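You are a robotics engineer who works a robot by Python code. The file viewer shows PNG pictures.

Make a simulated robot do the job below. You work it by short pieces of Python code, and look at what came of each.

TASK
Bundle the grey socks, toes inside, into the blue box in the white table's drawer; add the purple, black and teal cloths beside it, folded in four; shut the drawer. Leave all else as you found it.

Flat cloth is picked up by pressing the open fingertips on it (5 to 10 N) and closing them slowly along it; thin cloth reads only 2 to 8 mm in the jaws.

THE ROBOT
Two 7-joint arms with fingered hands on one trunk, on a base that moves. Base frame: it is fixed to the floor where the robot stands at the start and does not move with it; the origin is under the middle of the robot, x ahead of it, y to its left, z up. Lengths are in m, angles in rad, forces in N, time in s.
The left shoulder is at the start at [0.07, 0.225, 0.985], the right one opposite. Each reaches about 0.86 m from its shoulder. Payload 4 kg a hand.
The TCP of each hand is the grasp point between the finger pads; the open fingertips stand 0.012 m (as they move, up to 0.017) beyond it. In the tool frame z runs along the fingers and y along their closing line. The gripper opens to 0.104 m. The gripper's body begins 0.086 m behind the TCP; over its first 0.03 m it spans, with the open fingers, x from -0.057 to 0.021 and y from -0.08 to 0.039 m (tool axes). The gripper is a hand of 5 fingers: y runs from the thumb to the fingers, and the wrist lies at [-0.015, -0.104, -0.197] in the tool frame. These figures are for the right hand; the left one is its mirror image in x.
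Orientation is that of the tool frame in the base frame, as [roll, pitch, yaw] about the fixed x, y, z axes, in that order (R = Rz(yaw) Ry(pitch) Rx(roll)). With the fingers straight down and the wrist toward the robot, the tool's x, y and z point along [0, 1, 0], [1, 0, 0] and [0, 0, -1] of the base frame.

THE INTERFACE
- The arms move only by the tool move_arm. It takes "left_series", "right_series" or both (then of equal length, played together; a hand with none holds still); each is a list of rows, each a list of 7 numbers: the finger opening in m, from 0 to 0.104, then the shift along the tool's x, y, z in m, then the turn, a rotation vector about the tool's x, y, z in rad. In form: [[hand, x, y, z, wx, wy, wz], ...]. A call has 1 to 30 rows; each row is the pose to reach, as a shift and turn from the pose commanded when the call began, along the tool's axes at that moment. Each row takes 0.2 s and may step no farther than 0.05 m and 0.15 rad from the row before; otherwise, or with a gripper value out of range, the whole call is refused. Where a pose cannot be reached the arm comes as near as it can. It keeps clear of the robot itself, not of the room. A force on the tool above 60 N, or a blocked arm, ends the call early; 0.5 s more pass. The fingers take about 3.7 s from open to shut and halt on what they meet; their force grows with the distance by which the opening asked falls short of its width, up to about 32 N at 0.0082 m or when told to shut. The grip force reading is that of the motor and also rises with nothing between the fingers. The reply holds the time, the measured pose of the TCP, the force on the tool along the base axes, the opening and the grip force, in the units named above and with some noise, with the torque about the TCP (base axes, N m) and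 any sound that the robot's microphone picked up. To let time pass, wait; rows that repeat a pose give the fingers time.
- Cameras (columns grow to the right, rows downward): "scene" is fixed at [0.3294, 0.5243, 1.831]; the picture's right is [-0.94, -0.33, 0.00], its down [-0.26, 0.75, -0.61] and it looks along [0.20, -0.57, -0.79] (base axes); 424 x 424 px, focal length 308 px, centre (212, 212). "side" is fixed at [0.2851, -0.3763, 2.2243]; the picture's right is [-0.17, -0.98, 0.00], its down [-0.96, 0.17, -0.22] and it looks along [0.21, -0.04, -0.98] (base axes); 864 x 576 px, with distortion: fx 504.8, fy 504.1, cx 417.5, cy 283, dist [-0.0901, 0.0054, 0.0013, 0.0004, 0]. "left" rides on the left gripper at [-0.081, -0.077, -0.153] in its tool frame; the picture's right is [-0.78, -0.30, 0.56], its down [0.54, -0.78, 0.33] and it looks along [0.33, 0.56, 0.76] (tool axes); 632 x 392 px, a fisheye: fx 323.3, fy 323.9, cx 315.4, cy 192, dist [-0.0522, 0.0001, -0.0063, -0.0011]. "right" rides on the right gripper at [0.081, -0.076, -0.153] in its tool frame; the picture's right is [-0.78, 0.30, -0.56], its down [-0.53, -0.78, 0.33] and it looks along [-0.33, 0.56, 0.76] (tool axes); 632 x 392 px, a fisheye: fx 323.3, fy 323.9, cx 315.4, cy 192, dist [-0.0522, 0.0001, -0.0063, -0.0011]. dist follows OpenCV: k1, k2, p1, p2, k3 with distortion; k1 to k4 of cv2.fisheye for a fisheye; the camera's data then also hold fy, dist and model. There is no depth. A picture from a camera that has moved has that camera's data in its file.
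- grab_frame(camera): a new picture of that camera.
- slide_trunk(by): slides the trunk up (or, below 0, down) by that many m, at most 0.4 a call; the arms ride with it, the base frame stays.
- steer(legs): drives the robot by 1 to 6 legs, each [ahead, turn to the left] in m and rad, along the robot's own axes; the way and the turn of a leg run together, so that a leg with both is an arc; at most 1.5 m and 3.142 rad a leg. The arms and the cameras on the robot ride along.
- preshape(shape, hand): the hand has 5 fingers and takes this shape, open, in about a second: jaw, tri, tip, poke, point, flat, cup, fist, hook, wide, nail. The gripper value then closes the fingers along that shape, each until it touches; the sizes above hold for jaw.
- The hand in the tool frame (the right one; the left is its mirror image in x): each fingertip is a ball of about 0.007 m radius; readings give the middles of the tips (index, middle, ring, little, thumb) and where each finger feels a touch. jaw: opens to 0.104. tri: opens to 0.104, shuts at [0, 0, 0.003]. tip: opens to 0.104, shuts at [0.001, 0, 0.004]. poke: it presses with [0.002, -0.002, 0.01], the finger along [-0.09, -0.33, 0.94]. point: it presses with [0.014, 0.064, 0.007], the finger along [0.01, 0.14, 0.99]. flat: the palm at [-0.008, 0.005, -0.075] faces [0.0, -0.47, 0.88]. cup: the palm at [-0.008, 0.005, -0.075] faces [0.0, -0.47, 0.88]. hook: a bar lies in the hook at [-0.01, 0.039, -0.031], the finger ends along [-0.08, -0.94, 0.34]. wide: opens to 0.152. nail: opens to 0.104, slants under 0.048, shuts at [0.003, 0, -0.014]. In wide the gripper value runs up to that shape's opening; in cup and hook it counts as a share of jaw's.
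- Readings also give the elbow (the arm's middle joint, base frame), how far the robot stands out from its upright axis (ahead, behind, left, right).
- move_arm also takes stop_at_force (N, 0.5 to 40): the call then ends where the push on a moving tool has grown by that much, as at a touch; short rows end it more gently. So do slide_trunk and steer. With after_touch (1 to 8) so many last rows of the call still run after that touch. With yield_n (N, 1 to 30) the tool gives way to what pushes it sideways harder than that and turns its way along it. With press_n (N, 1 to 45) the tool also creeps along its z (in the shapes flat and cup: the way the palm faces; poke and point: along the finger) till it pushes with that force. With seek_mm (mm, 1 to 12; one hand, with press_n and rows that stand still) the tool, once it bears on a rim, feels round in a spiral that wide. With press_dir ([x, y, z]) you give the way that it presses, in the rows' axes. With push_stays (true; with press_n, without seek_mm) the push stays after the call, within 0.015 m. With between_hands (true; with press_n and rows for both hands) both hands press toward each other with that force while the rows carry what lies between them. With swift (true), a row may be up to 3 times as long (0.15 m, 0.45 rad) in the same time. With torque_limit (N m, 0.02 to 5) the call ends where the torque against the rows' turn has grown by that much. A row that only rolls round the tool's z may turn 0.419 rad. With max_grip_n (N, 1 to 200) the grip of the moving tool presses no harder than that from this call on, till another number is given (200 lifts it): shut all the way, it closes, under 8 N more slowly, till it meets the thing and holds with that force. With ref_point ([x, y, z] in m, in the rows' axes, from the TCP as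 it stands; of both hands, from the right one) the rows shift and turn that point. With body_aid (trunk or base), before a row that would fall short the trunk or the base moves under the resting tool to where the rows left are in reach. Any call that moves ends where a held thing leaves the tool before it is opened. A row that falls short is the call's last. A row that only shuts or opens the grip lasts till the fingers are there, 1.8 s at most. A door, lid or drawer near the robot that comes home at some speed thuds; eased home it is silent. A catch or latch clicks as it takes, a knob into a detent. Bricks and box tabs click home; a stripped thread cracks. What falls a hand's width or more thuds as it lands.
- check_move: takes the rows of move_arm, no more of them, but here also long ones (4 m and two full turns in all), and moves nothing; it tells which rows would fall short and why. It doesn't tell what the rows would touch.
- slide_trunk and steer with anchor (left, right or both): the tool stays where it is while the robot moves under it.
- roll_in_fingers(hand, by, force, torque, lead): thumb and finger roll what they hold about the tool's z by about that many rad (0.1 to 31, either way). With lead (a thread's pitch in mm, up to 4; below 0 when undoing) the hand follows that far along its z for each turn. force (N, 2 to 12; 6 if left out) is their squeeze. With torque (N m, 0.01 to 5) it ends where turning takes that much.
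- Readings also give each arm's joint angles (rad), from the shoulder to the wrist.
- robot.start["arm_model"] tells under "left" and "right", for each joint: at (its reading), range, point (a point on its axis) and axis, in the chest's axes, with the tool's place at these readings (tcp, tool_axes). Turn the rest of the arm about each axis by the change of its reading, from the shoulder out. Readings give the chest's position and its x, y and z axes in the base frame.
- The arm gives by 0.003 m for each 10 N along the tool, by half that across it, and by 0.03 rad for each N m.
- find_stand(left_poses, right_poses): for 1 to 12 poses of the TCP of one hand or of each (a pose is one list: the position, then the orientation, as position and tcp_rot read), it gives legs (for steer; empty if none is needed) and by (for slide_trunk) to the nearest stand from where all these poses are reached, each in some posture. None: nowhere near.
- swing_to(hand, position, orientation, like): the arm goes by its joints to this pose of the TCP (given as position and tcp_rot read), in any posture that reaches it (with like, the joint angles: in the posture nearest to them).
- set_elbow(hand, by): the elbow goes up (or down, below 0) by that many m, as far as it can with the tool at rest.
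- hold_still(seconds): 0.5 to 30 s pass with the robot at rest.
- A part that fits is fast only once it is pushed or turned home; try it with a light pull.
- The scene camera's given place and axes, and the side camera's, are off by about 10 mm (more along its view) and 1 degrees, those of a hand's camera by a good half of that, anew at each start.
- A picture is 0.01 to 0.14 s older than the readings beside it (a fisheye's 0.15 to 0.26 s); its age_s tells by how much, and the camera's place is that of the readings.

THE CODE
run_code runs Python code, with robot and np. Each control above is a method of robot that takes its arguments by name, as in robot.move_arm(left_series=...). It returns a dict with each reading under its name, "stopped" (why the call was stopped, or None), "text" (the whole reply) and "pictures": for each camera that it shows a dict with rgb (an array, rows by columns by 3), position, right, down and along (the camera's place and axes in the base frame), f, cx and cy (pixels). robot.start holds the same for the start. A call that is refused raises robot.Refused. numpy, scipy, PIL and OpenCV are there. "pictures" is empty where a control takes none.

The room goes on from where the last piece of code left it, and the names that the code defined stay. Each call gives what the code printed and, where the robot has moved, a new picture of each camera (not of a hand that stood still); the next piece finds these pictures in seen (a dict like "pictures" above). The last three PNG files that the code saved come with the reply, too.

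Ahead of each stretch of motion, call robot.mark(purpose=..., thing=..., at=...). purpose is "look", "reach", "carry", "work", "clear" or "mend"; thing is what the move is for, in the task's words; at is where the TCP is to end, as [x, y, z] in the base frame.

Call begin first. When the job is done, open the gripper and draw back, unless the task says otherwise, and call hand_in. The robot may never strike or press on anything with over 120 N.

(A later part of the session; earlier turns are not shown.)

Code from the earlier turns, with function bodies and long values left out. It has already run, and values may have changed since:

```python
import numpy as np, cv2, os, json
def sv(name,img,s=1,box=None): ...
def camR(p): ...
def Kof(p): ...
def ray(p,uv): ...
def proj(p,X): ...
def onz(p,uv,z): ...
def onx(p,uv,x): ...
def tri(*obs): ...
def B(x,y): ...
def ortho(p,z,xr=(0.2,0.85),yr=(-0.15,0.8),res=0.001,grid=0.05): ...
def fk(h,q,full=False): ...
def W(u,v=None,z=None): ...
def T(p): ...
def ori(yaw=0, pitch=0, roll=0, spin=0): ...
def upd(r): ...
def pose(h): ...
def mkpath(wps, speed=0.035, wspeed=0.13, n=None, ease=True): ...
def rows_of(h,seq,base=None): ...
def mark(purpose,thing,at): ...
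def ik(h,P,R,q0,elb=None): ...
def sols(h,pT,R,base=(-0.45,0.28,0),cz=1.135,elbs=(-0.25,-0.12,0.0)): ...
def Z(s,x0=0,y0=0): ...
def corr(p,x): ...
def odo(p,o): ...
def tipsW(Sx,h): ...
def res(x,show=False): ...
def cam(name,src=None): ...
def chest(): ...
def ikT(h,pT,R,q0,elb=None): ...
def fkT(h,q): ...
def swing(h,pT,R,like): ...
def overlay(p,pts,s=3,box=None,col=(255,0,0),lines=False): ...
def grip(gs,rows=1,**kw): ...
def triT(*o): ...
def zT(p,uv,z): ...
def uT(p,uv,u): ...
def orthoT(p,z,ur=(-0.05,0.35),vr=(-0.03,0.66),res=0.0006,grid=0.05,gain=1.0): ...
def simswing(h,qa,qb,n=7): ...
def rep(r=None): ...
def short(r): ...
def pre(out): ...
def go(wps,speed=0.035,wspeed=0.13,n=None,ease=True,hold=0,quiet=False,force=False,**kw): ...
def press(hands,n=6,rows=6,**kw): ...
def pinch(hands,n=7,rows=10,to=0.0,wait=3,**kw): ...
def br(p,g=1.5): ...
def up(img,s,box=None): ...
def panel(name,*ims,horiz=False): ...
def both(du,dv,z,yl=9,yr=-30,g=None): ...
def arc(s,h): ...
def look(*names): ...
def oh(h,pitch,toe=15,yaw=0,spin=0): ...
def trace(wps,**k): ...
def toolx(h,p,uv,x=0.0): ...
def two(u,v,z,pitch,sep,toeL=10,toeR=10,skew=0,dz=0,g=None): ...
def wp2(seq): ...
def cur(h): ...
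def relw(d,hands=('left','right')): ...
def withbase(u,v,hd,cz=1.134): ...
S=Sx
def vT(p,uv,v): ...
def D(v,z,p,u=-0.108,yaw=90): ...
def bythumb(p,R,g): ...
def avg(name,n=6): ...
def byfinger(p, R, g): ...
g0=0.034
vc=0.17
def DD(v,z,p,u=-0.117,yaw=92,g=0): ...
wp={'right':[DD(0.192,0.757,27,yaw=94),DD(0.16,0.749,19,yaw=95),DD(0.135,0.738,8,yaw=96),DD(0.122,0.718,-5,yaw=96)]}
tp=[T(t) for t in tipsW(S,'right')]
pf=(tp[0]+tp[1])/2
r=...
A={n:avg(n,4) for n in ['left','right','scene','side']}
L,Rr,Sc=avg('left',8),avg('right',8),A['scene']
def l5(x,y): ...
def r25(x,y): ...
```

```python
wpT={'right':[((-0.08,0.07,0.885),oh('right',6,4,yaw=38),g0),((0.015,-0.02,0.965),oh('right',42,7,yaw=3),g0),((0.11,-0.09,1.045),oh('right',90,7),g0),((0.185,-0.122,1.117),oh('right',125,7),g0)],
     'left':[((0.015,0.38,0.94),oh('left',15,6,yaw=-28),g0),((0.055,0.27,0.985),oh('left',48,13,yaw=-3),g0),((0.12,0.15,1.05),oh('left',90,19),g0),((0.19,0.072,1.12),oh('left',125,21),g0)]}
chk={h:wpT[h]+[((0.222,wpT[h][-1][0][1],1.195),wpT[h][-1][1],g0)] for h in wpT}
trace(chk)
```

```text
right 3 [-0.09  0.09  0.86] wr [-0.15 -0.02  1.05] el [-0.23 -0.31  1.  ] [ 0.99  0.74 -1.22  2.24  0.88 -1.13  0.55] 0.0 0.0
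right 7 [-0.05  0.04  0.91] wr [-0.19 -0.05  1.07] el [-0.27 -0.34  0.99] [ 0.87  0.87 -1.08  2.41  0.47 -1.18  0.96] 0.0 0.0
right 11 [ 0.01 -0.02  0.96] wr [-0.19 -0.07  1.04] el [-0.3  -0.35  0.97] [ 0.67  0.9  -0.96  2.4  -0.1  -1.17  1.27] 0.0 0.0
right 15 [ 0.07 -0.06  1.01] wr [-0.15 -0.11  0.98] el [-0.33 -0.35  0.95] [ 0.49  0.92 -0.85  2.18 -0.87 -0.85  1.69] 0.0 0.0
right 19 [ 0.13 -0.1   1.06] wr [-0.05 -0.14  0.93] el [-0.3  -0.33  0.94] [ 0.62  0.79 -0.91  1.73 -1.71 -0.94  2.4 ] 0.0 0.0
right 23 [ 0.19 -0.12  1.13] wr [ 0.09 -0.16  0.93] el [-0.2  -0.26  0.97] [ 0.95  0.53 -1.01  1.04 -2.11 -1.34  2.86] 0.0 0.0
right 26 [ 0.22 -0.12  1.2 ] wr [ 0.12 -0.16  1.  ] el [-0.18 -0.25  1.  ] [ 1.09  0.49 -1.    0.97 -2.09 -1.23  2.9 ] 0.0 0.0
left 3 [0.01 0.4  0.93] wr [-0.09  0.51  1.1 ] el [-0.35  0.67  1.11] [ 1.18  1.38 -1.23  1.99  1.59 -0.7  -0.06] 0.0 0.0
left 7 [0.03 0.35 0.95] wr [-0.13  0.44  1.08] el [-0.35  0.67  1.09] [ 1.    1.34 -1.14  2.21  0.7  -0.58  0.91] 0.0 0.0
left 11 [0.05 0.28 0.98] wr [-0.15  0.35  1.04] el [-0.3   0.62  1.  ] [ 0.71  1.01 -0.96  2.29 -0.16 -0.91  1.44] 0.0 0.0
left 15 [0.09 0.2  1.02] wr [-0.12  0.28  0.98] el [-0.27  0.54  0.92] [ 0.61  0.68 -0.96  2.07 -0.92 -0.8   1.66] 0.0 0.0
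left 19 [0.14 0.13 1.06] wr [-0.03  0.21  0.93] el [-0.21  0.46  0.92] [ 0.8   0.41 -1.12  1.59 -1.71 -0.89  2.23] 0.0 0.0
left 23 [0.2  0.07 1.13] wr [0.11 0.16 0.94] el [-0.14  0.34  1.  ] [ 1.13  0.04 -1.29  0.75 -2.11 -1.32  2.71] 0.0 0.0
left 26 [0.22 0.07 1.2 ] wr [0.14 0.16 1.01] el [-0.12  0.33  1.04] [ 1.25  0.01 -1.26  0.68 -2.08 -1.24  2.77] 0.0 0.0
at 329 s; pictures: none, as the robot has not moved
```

```python
mark('reach','teal cloth',(0.215,-0.123,1.19))
r=go(wpT,speed=0.04); short(r)
A={n:avg(n,3) for n in ['left','right','scene','side']}
panel('a.png',up(br(A['left'],1.5),1.6),up(br(A['right'],1.5),1.6),horiz=False)
```

```text
left T [0.1902 0.0716 1.1201] z [ 0.76 -0.36  0.54] y [-0.58  0.    0.82] w 0.0344 gf 0.1 F [ 1.7 -2.6  3.4] elb [-0.14  0.34  0.99] q [ 1.1   0.04 -1.27  0.76 -2.14 -1.33  2.71]
right T [ 0.1857 -0.1211  1.1182] z [0.81 0.13 0.57] y [-0.58 -0.01  0.82] w 0.0329 gf 0.1 F [-2.1  0.8  0. ] elb [-0.21 -0.25  0.96] q [ 0.9   0.52 -0.94  1.05 -2.17 -1.33  2.88]
base T [-0.5067  0.1247] hd -0.011 chest z 1.1338 t 334.2
at 334 s; pictures: scene, right, left, side, a.png
```

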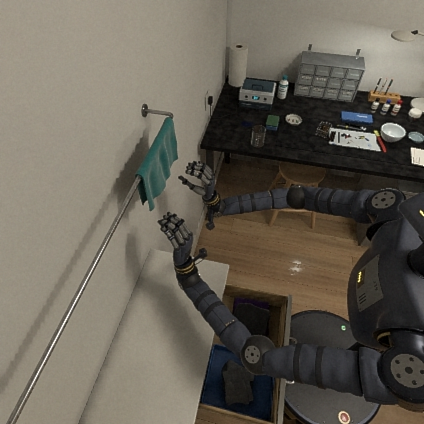

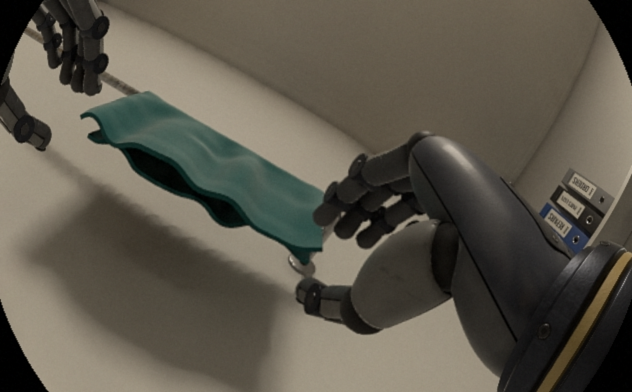

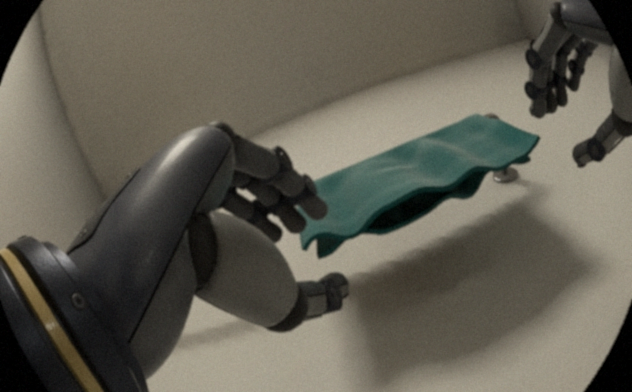

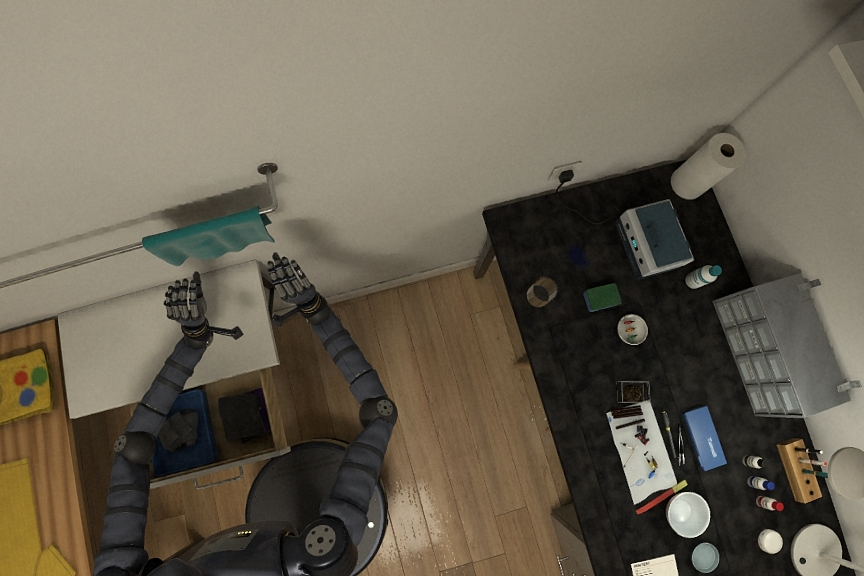

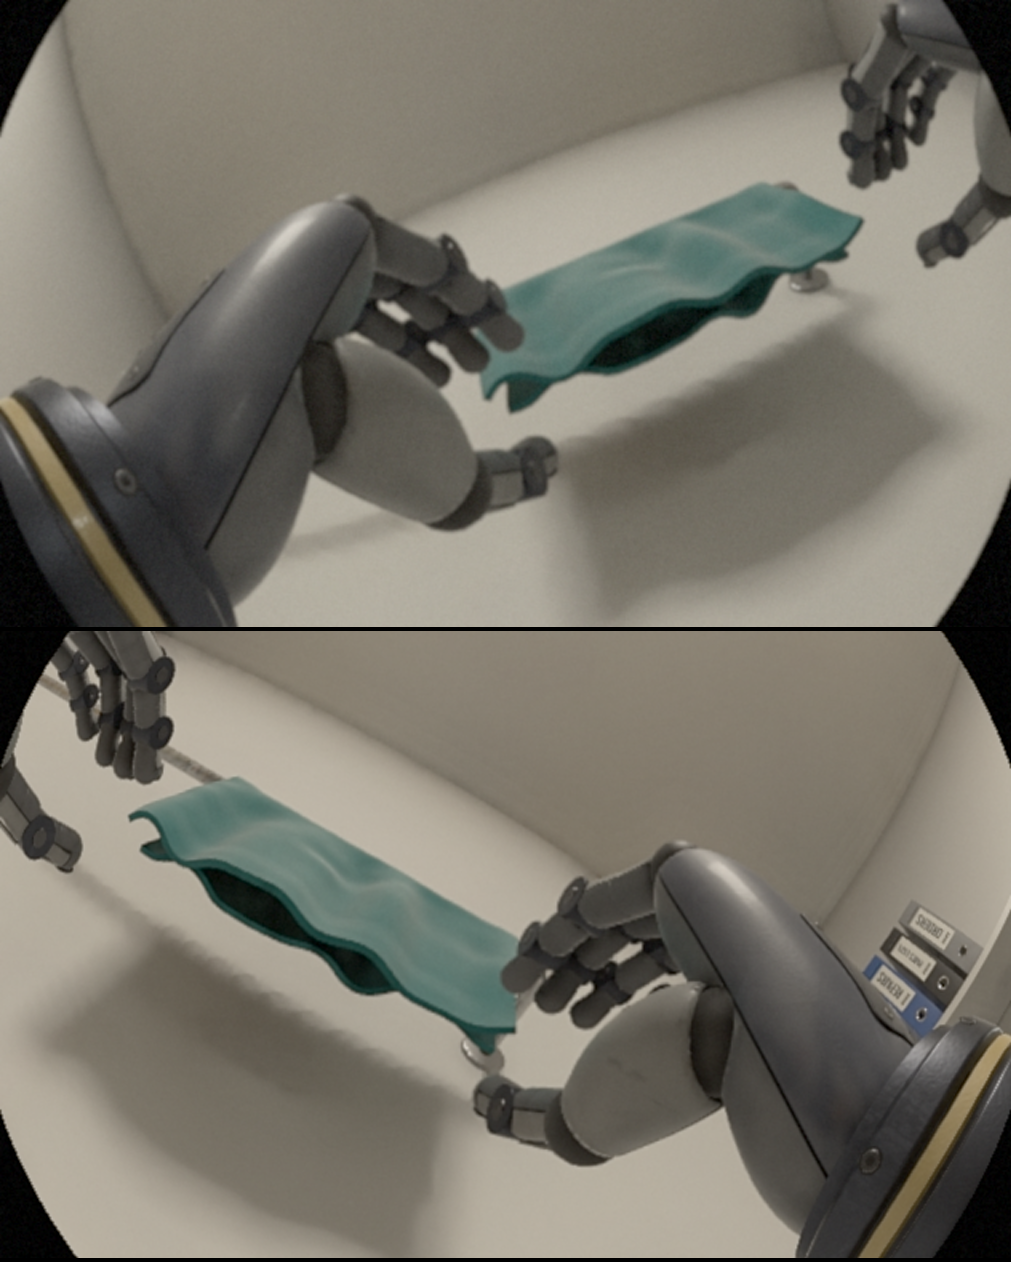

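```python
L,Rr=A['left'],A['right']
def lp(x,y): return (x/1.6,y/1.6)
def rp(x,y): return (x/1.6,(y-631)/1.6)
BL=triT((L,lp(489,399)),(Rr,rp(129,817))); BR=triT((L,lp(862,220)),(Rr,rp(514,1031)))
print('BL',BL,'BR',BR)
print('back L',triT((L,lp(511,412)),(Rr,rp(141,849))),'back R',triT((L,lp(848,254)),(Rr,rp(488,1053))))
print('hem R',zT(Rr,[rp(x,y) for x,y in [(514,1031),(490,1030),(468,1025),(445,1013),(420,1000)]],BR[0][2]))
print('hem L',zT(L,[lp(x,y) for x,y in [(489,399),(497,384),(512,376),(535,377),(555,379)]],BL[0][2]))
panel('a.png',up(br(L,1.6),6,(280,180,400,280)),up(br(L,1.6),6,(450,90,570,190)),horiz=True)
panel('b.png',up(br(Rr,1.6),6,(60,85,180,185)),up(br(Rr,1.6),6,(230,185,350,285)),horiz=True)
```

```text
BL (array([0.2212, 0.0864, 1.1745]), [0.0004, 0.0004]) BR (array([ 0.2136, -0.1406,  1.1704]), [0.001, 0.001])
back L (array([0.2428, 0.0815, 1.19  ]), [0.0005, 0.0005]) back R (array([ 0.2448, -0.1455,  1.1931]), [0.0022, 0.0022])
hem R [[ 0.2147 -0.1408  1.1704]
 [ 0.2204 -0.1306  1.1704]
 [ 0.2235 -0.1201  1.1704]
 [ 0.2234 -0.1074  1.1704]
 [ 0.2235 -0.0938  1.1704]]
hem L [[0.2207 0.0864 1.1745]
 [0.2147 0.0798 1.1745]
 [0.2137 0.0718 1.1745]
 [0.2189 0.0621 1.1745]
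 [0.2241 0.0538 1.1745]]
at 334 s; pictures: a.png, b.png
```

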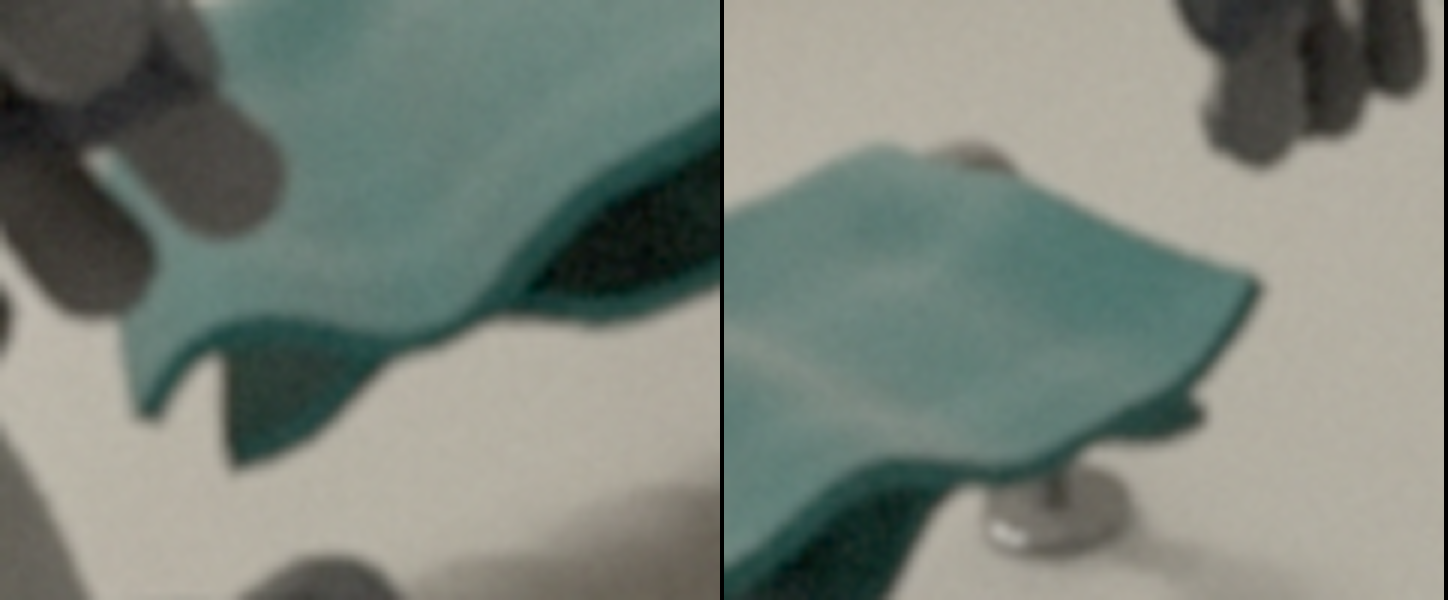

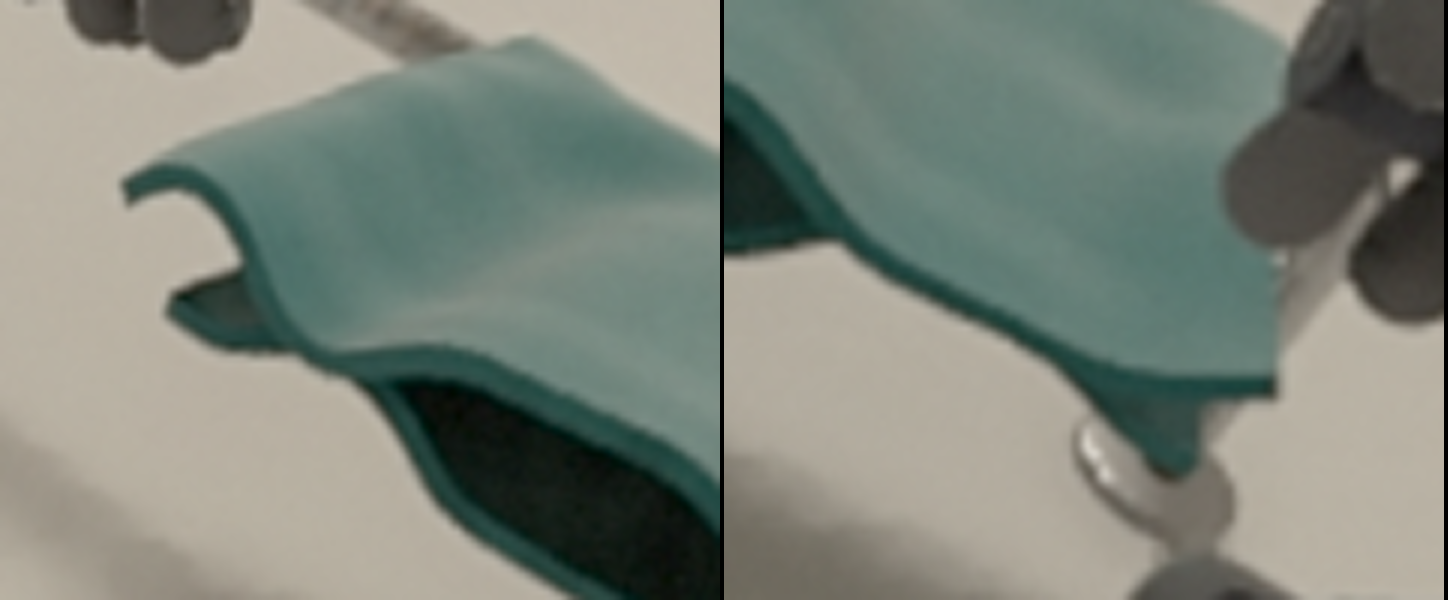

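```python
gl=np.array([0.2145,0.069,1.1925]); gr=np.array([0.2195,-0.1235,1.1885])
RL,RR=oh('left',125,21),oh('right',125,7)
wp={'left':[(gl+[-0.006,0,-0.04],RL,g0),(gl+[0,0,-0.02],RL,g0),(gl,RL,g0)],'right':[(gr+[-0.006,0,-0.04],RR,g0),(gr+[0,0,-0.02],RR,g0),(gr,RR,g0)]}
r=go(wp,speed=0.018); short(r)
A={n:avg(n,3) for n in ['left','right']}
L,Rr=A['left'],A['right']
panel('a.png',up(br(L,1.6),4,(230,150,410,320)),up(br(L,1.6),4,(450,60,630,230)),horiz=True)
panel('b.png',up(br(Rr,1.6),4,(0,30,180,200)),up(br(Rr,1.6),4,(230,160,410,330)),horiz=True)
```

```text
left T [0.2149 0.0699 1.1931] z [ 0.77 -0.35  0.54] y [-0.57 -0.    0.82] w 0.0344 gf 0.1 F [ 2.2 -3.7  4.5] elb [-0.12  0.34  1.03] q [ 1.23  0.03 -1.24  0.74 -2.09 -1.22  2.73]
right T [ 0.219  -0.1234  1.1882] z [0.81 0.12 0.57] y [-0.58  0.01  0.82] w 0.0329 gf 0.0 F [-0.9  0.5 -1.2] elb [-0.18 -0.24  1.  ] q [ 1.05  0.49 -0.94  0.98 -2.15 -1.22  2.9 ]
base T [-0.5067  0.1247] hd -0.011 chest z 1.1338 t 336.0
at 336 s; pictures: scene, right, left, side, a.png, b.png
```

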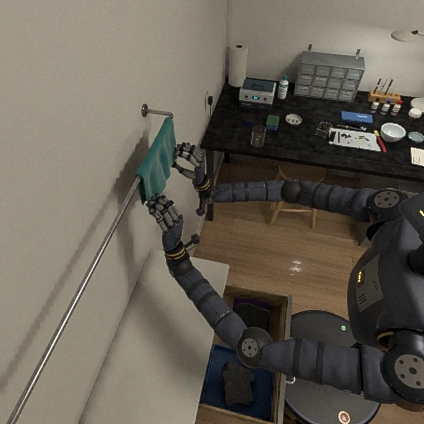

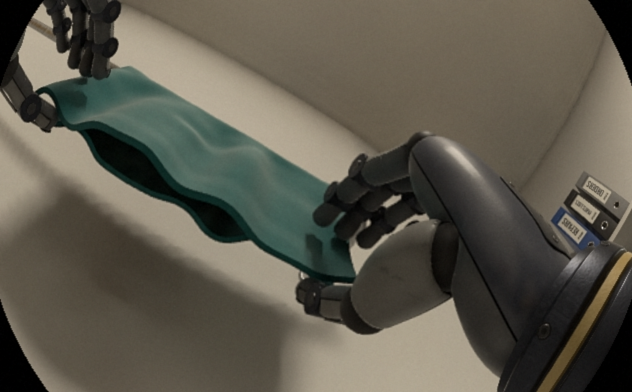

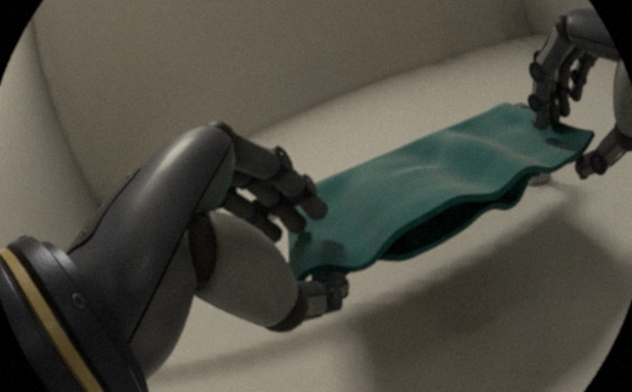

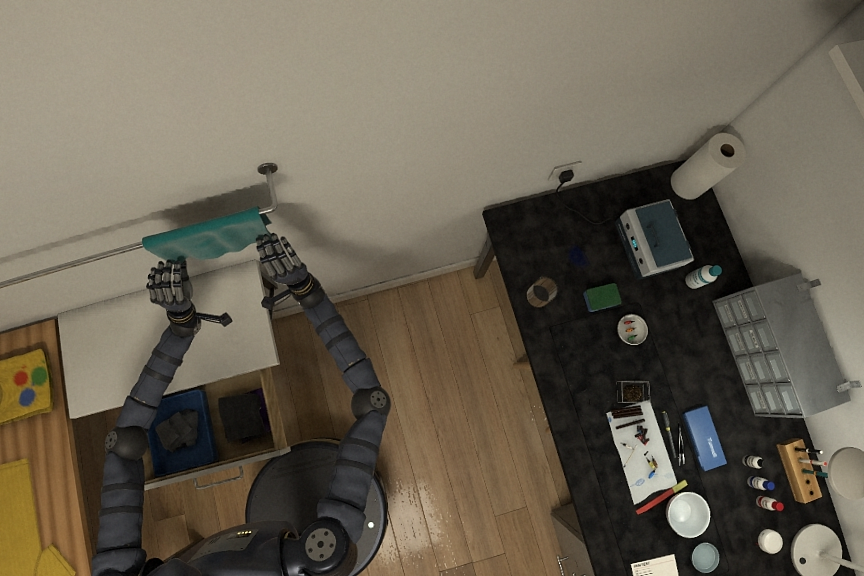

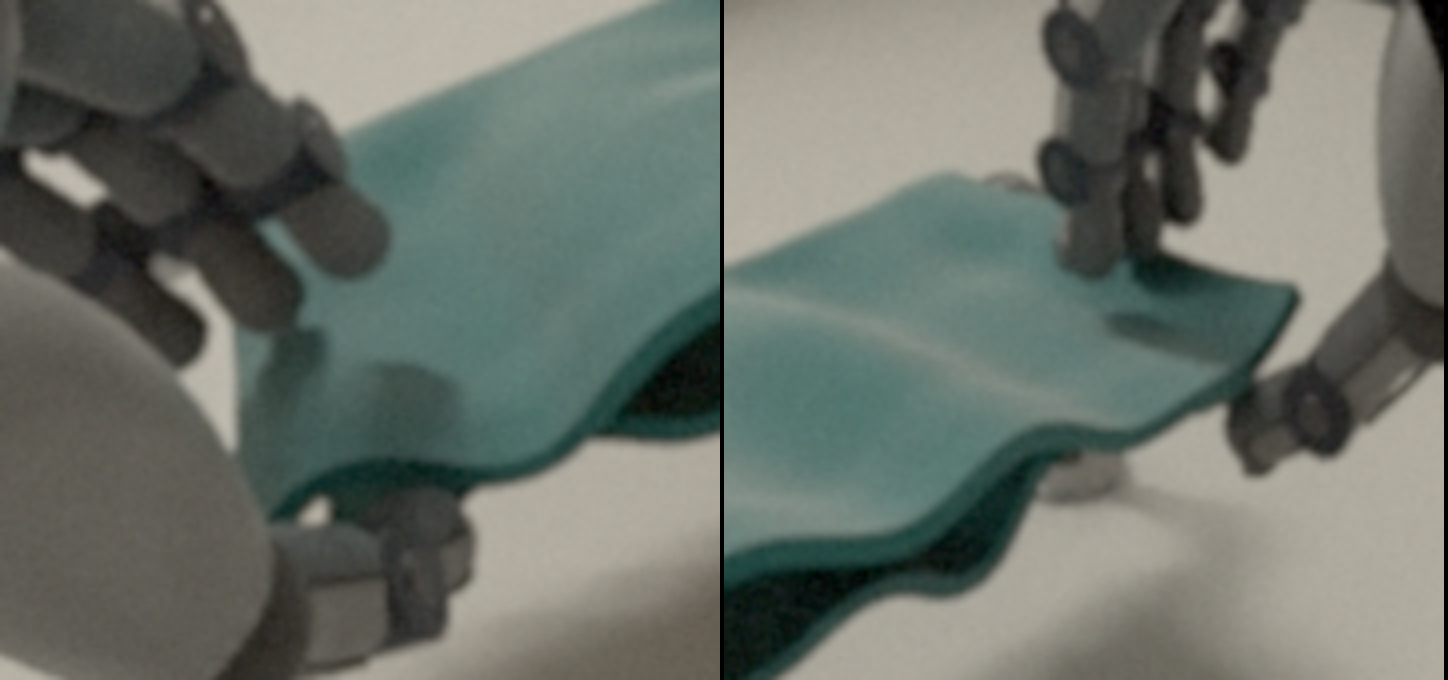

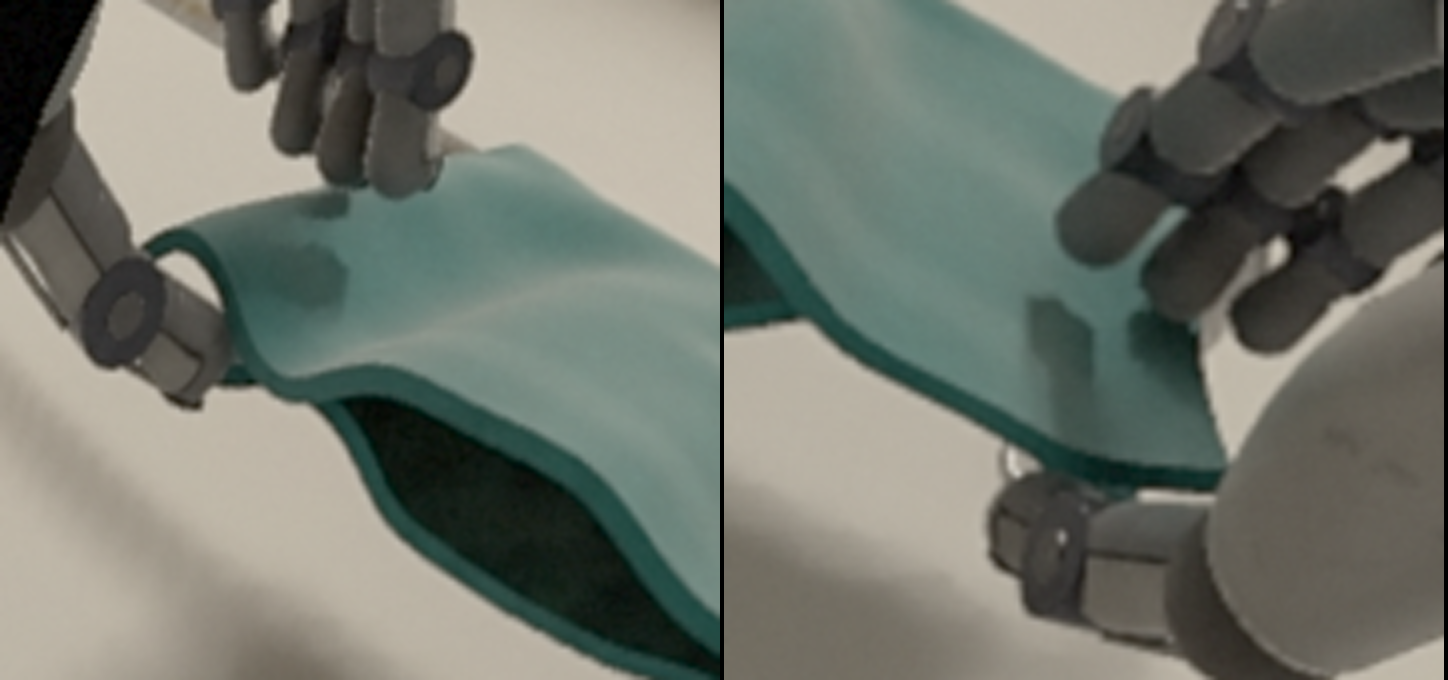

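```python
r=grip({'left':0,'right':0},2); short(r)
A={n:avg(n,3) for n in ['left','right']}
L,Rr=A['left'],A['right']
panel('a.png',up(br(L,1.6),4,(230,150,410,320)),up(br(L,1.6),4,(450,60,630,230)),horiz=True)
panel('b.png',up(br(Rr,1.6),4,(0,30,180,200)),up(br(Rr,1.6),4,(230,160,410,330)),horiz=True)
seq=[two(0.15,-0.027,1.187,114,0.194,17,7,dz=0.002),two(0.075,-0.025,1.175,100,0.196,14,9),two(0.028,-0.015,1.138,72,0.2,11,10),two(0.028,0.08,1.11,56,0.203),two(0.028,0.17,1.085,50,0.204)]
trace(wp2(seq))
```

```text
left T [0.2147 0.0697 1.1929] z [ 0.77 -0.35  0.54] y [-0.57 -0.    0.82] w 0.0 gf 31.8 F [ 2.2 -3.8  4.6] elb [-0.12  0.34  1.03] q [ 1.23  0.03 -1.24  0.74 -2.09 -1.22  2.73]
right T [ 0.2189 -0.1235  1.1881] z [0.81 0.12 0.57] y [-0.58  0.01  0.82] w 0.0 gf 32.2 F [-0.9  0.4 -1.1] elb [-0.18 -0.24  1.  ] q [ 1.05  0.49 -0.94  0.98 -2.15 -1.22  2.9 ]
base T [-0.5067  0.1247] hd -0.011 chest z 1.1338 t 338.4
left 3 [0.09 0.07 1.18] wr [-0.06  0.14  1.03] el [-0.18  0.41  0.93] [ 0.87  0.23 -1.04  1.74 -1.54 -0.85  1.78] 0.0 0.0
left 7 [0.03 0.08 1.14] wr [-0.18  0.14  1.09] el [-0.2   0.39  0.91] [ 0.78  0.18 -1.01  2.16 -0.8  -1.2   1.05] 0.0 0.0
left 11 [0.03 0.2  1.1 ] wr [-0.19  0.25  1.13] el [-0.22  0.47  0.92] [ 0.73  0.44 -0.71  2.41 -0.21 -1.41  0.89] 0.0 0.0
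left 14 [0.03 0.27 1.08] wr [-0.19  0.32  1.13] el [-0.27  0.55  0.93] [ 0.62  0.67 -0.51  2.46  0.04 -1.3   0.92] 0.0 0.0
right 3 [ 0.09 -0.12  1.18] wr [-0.07 -0.17  1.03] el [-0.31 -0.36  0.98] [ 0.67  0.94 -0.76  1.94 -1.56 -0.84  2.32] 0.0 0.0
right 7 [ 0.03 -0.12  1.14] wr [-0.18 -0.16  1.09] el [-0.37 -0.41  1.06] [ 0.69  1.27 -0.79  2.39 -0.64 -0.86  1.81] 0.0 0.0
right 11 [ 0.03 -0.    1.1 ] wr [-0.19 -0.05  1.13] el [-0.24 -0.34  1.02] [ 1.02  0.84 -0.99  2.44 -0.07 -1.32  1.3 ] 0.0 0.0
right 14 [0.03 0.07 1.08] wr [-0.19  0.02  1.13] el [-0.19 -0.27  1.  ] [ 1.07  0.56 -1.09  2.35 -0.11 -1.52  1.26] 0.0 0.0
at 339 s; pictures: scene, right, left, side, a.png, b.png
```

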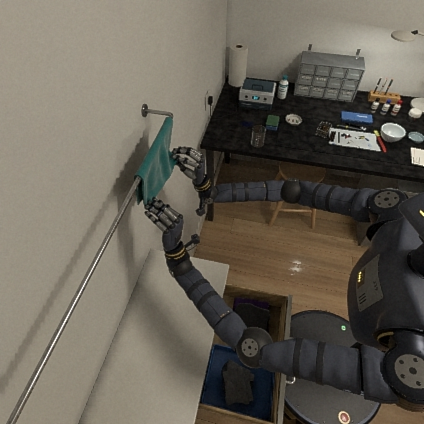

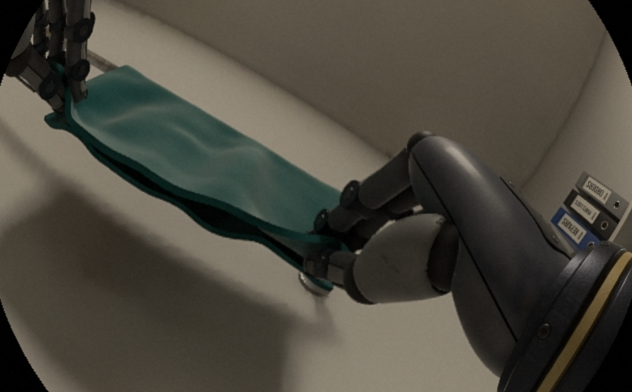

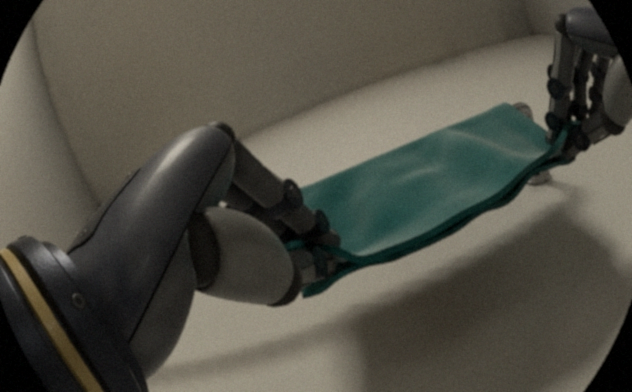

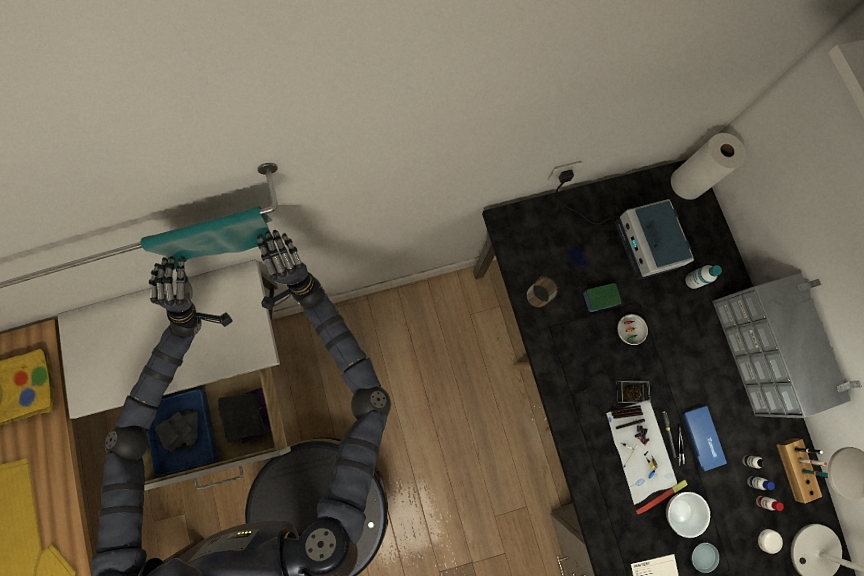

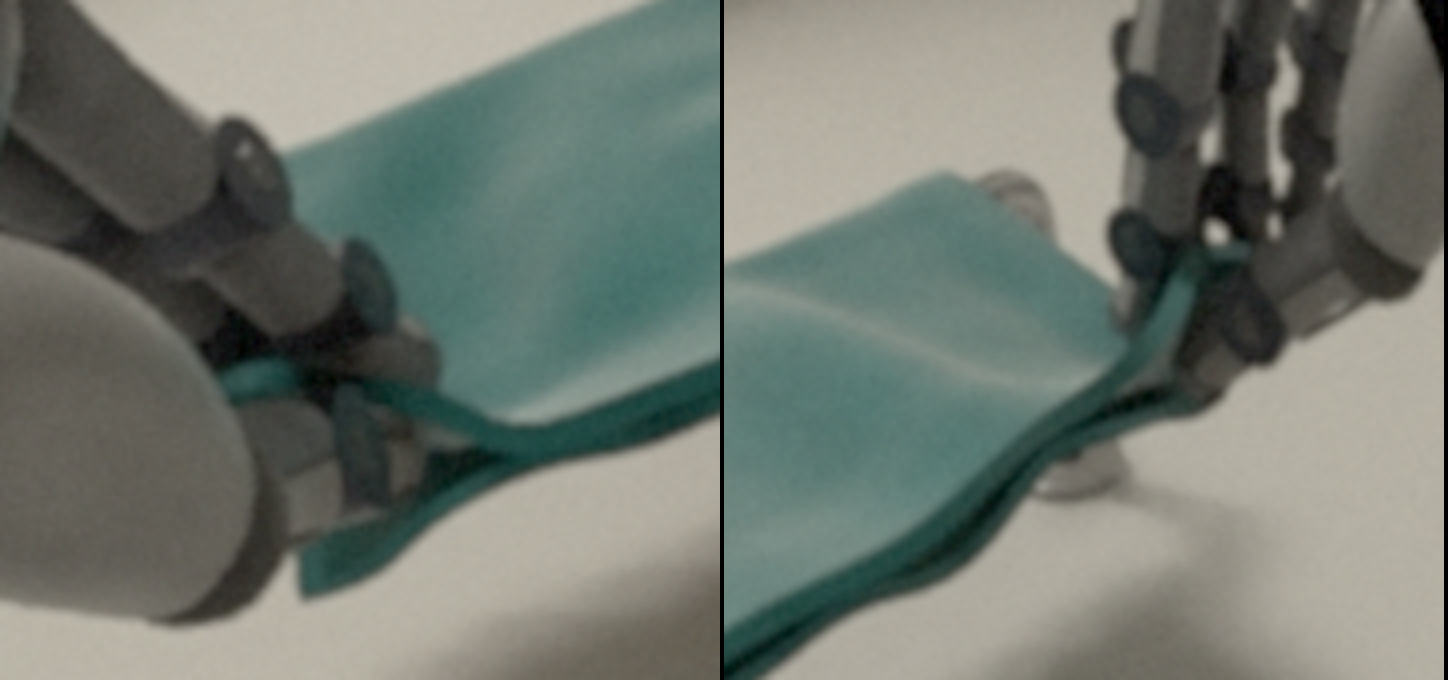

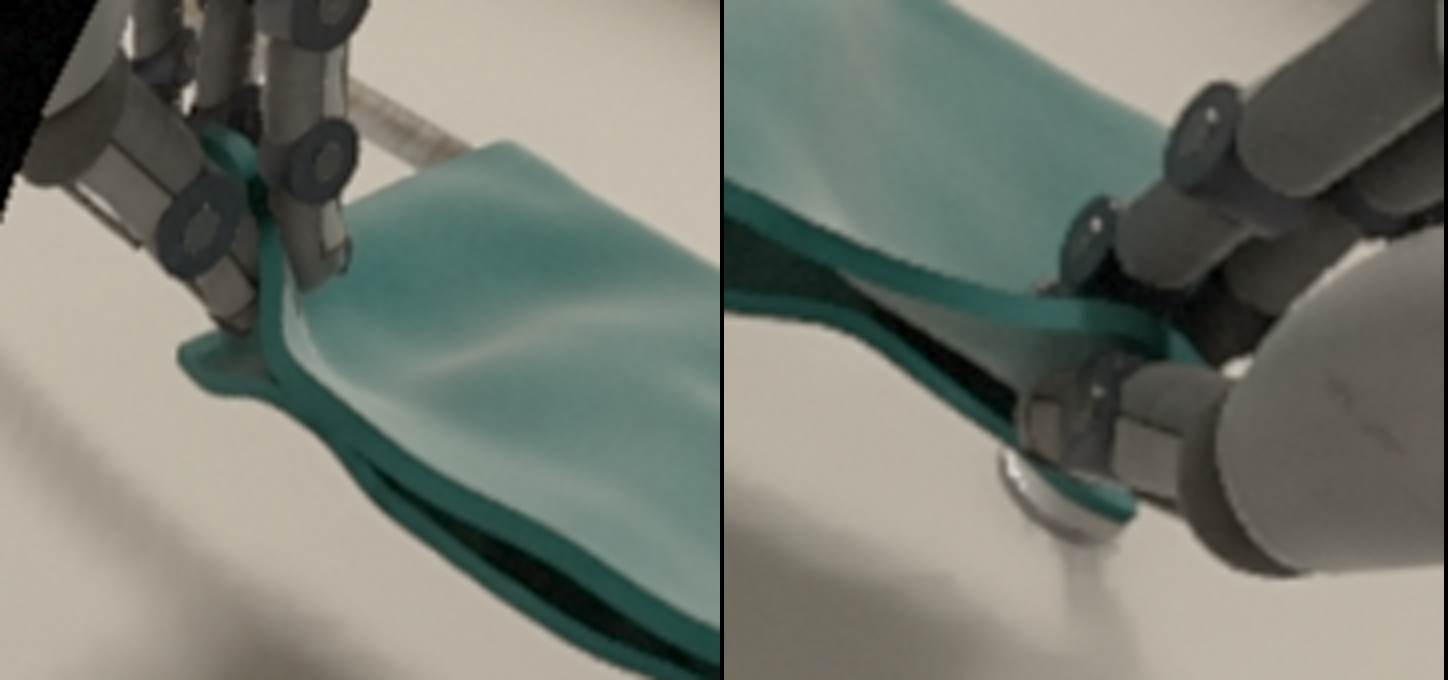

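```python
mark('carry','teal cloth',(0.028,0.17,1.085))
r=go(wp2(seq),speed=0.024); short(r)
A={n:avg(n,3) for n in ['left','right','scene','side']}
panel('a.png',up(br(A['left'],1.6),1.5),up(br(A['right'],1.6),1.5),horiz=False)
panel('b.png',up(br(A['scene'],1.3),4,(110,200,310,400)),horiz=True)
```

```text
left T [0.0279 0.2722 1.0854] z [ 0.75 -0.18 -0.63] y [ 0.64 -0.    0.76] w 0.0 gf 31.6 F [-0.7 -3.5  0.7] elb [-0.27  0.53  0.91] q [ 0.58  0.61 -0.45  2.46  0.05 -1.3   0.84]
right T [0.0271 0.0696 1.0854] z [ 0.75  0.18 -0.63] y [0.64 0.   0.76] w 0.0 gf 32.0 F [-1.2  1.2  0.3] elb [-0.19 -0.25  0.98] q [ 1.    0.52 -1.01  2.35 -0.12 -1.51  1.17]
base T [-0.5067  0.1247] hd -0.011 chest z 1.1329 t 343.2
at 344 s; pictures: scene, right, left, side, a.png, b.png
```

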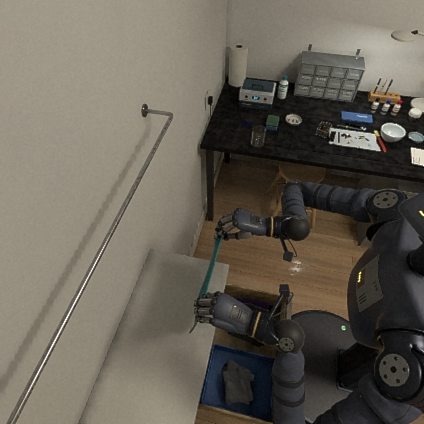

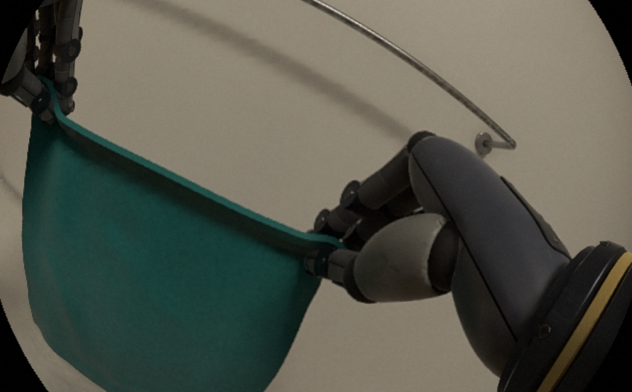

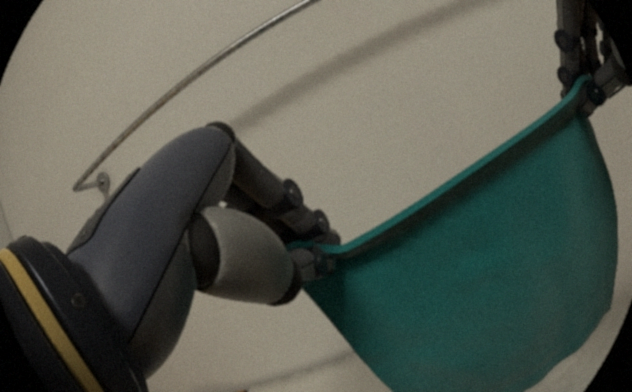

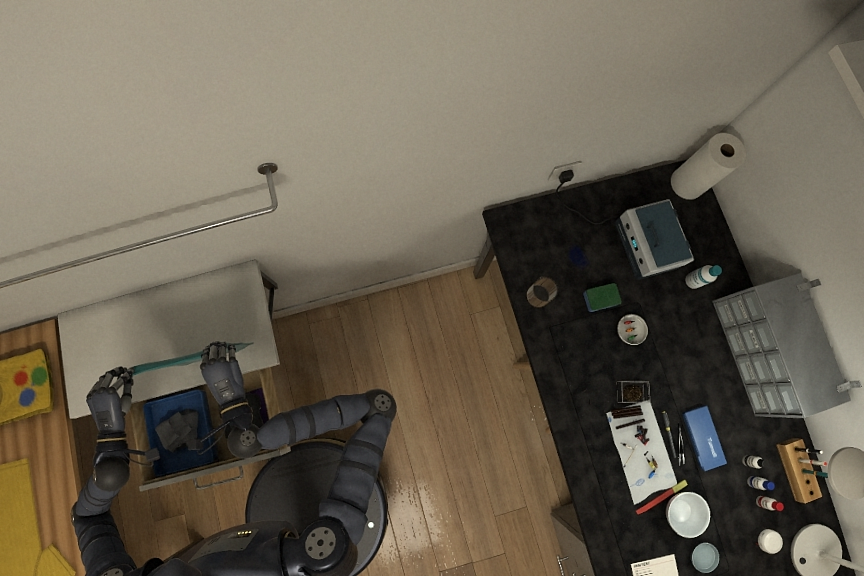

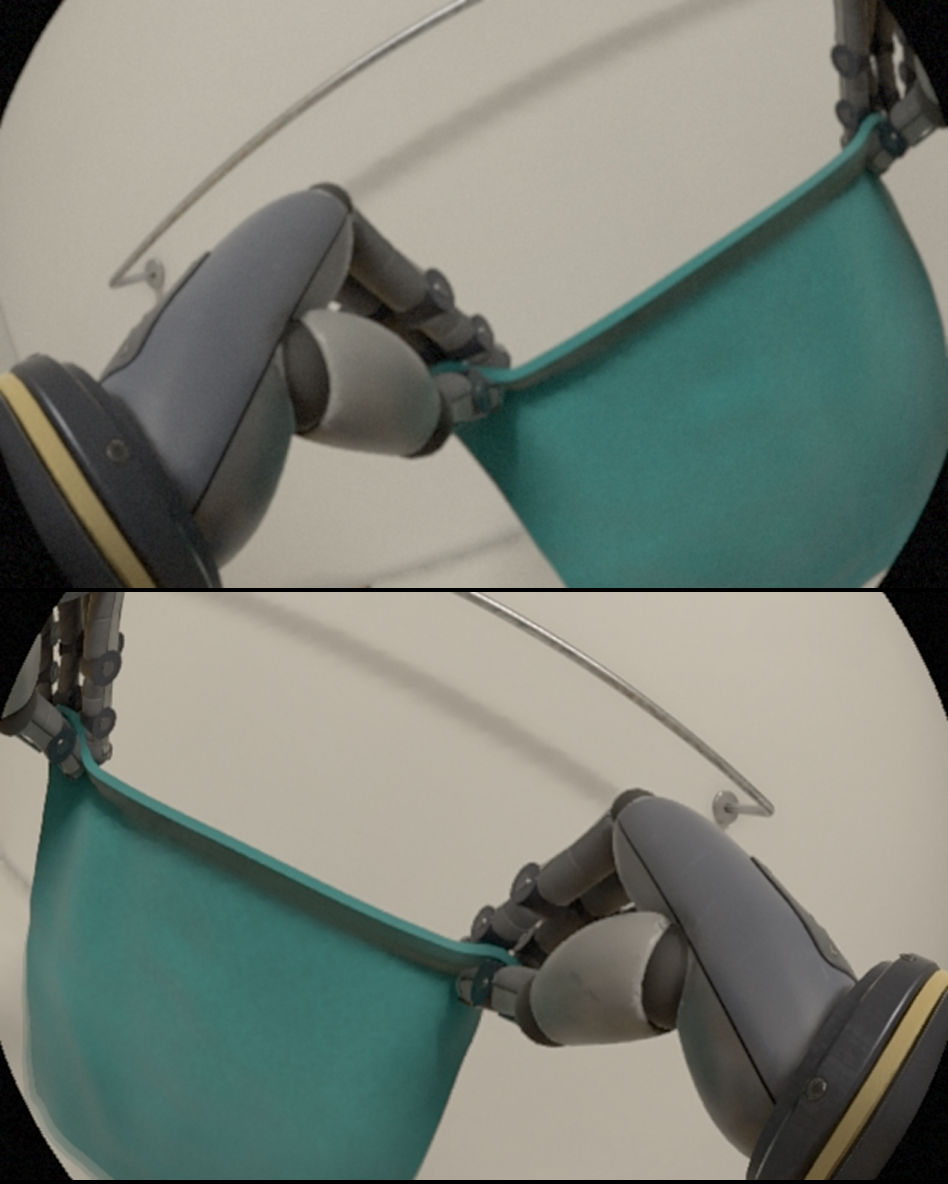

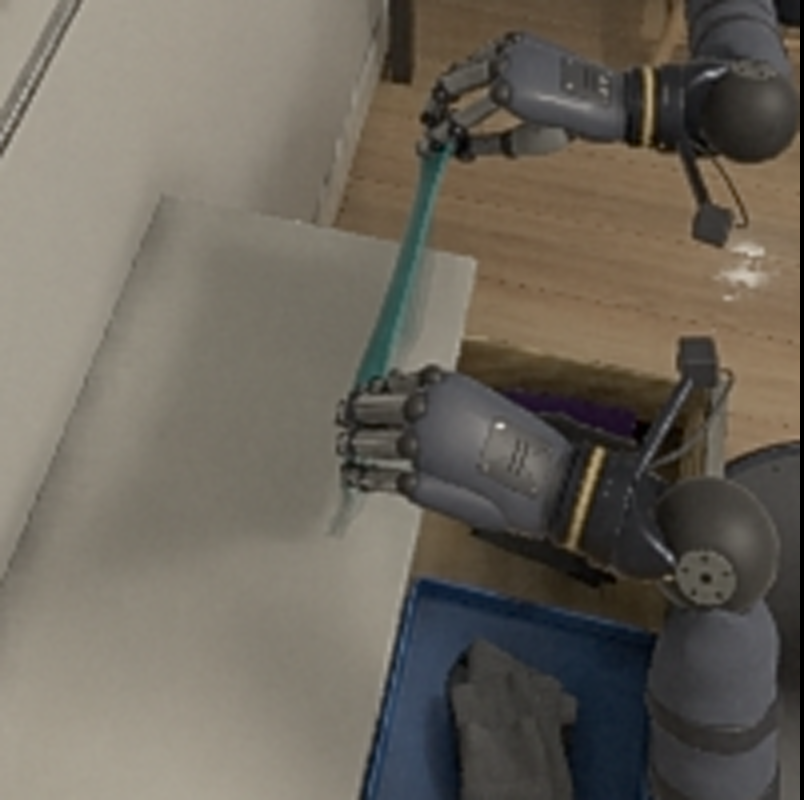

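```python
seq=[two(u,vc,z,50,0.205) for u,z in [(0.028,1.062),(0.06,1.036),(0.11,1.005),(0.168,0.96),(0.212,0.92)]]
seq2=[two(0.172,vc,0.914,50,0.205),two(0.119,vc,0.886,50,0.205),two(0.084,vc,0.852,49,0.205),two(0.066,vc,0.825,48,0.204)]
trace(wp2(seq+seq2))
mark('work','teal cloth',(0.066,0.17,0.825))
r=go(wp2(seq),speed=0.02); short(r)
A={n:avg(n,3) for n in ['scene','side']}
panel('b.png',orthoT(A['side'],0.80,ur=(-0.05,0.35),vr=(-0.03,0.40),res=0.0006,gain=1.3),orthoT(A['scene'],0.80,ur=(-0.05,0.35),vr=(-0.03,0.40),res=0.0006,gain=1.3),horiz=True)
```

```text
left 3 [0.1  0.27 1.01] wr [-0.11  0.32  1.05] el [-0.29  0.52  0.89] [ 0.48  0.57 -0.5   2.17 -0.11 -0.96  0.88] 0.0 0.0
left 7 [0.21 0.27 0.93] wr [-0.01  0.32  0.97] el [-0.26  0.47  0.88] [ 0.54  0.42 -0.53  1.66 -0.24 -0.58  0.93] 0.0 0.0
left 11 [0.11 0.27 0.88] wr [-0.11  0.32  0.92] el [-0.36  0.48  0.84] [ 0.2   0.45 -0.46  1.94 -0.42 -0.59  0.98] 0.0 0.0
left 14 [0.07 0.27 0.82] wr [-0.15  0.32  0.88] el [-0.41  0.47  0.83] [ 0.01  0.4  -0.41  1.96 -0.56 -0.49  1.03] 0.0 0.0
right 3 [0.1  0.07 1.01] wr [-0.11  0.02  1.05] el [-0.21 -0.26  0.96] [ 0.9   0.55 -1.08  2.08 -0.27 -1.19  1.3 ] 0.0 0.0
right 7 [0.21 0.07 0.93] wr [-0.01  0.02  0.97] el [-0.2  -0.22  0.94] [ 0.88  0.42 -1.09  1.57 -0.45 -0.82  1.47] 0.0 0.0
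right 11 [0.11 0.07 0.88] wr [-0.11  0.02  0.92] el [-0.26 -0.25  0.9 ] [ 0.66  0.52 -1.13  1.86 -0.63 -0.97  1.53] 0.0 0.0
right 14 [0.07 0.07 0.82] wr [-0.15  0.02  0.88] el [-0.29 -0.26  0.89] [ 0.53  0.54 -1.18  1.88 -0.77 -1.    1.61] 0.0 0.0
left T [0.2116 0.2732 0.9207] z [ 0.75 -0.18 -0.63] y [0.64 0.   0.77] w 0.0 gf 31.9 F [ 0.2 -6.5  1.3] elb [-0.26  0.47  0.88] q [ 0.54  0.42 -0.54  1.64 -0.26 -0.56  0.95]
right T [0.2118 0.0681 0.9211] z [ 0.76  0.17 -0.63] y [ 0.64 -0.    0.77] w 0.0 gf 32.3 F [-1.8  4.9  0.2] elb [-0.2  -0.22  0.94] q [ 0.88  0.41 -1.1   1.54 -0.47 -0.8   1.49]
base T [-0.5067  0.1247] hd -0.011 chest z 1.1331 t 347.6
at 348 s; pictures: scene, right, left, side, b.png
```

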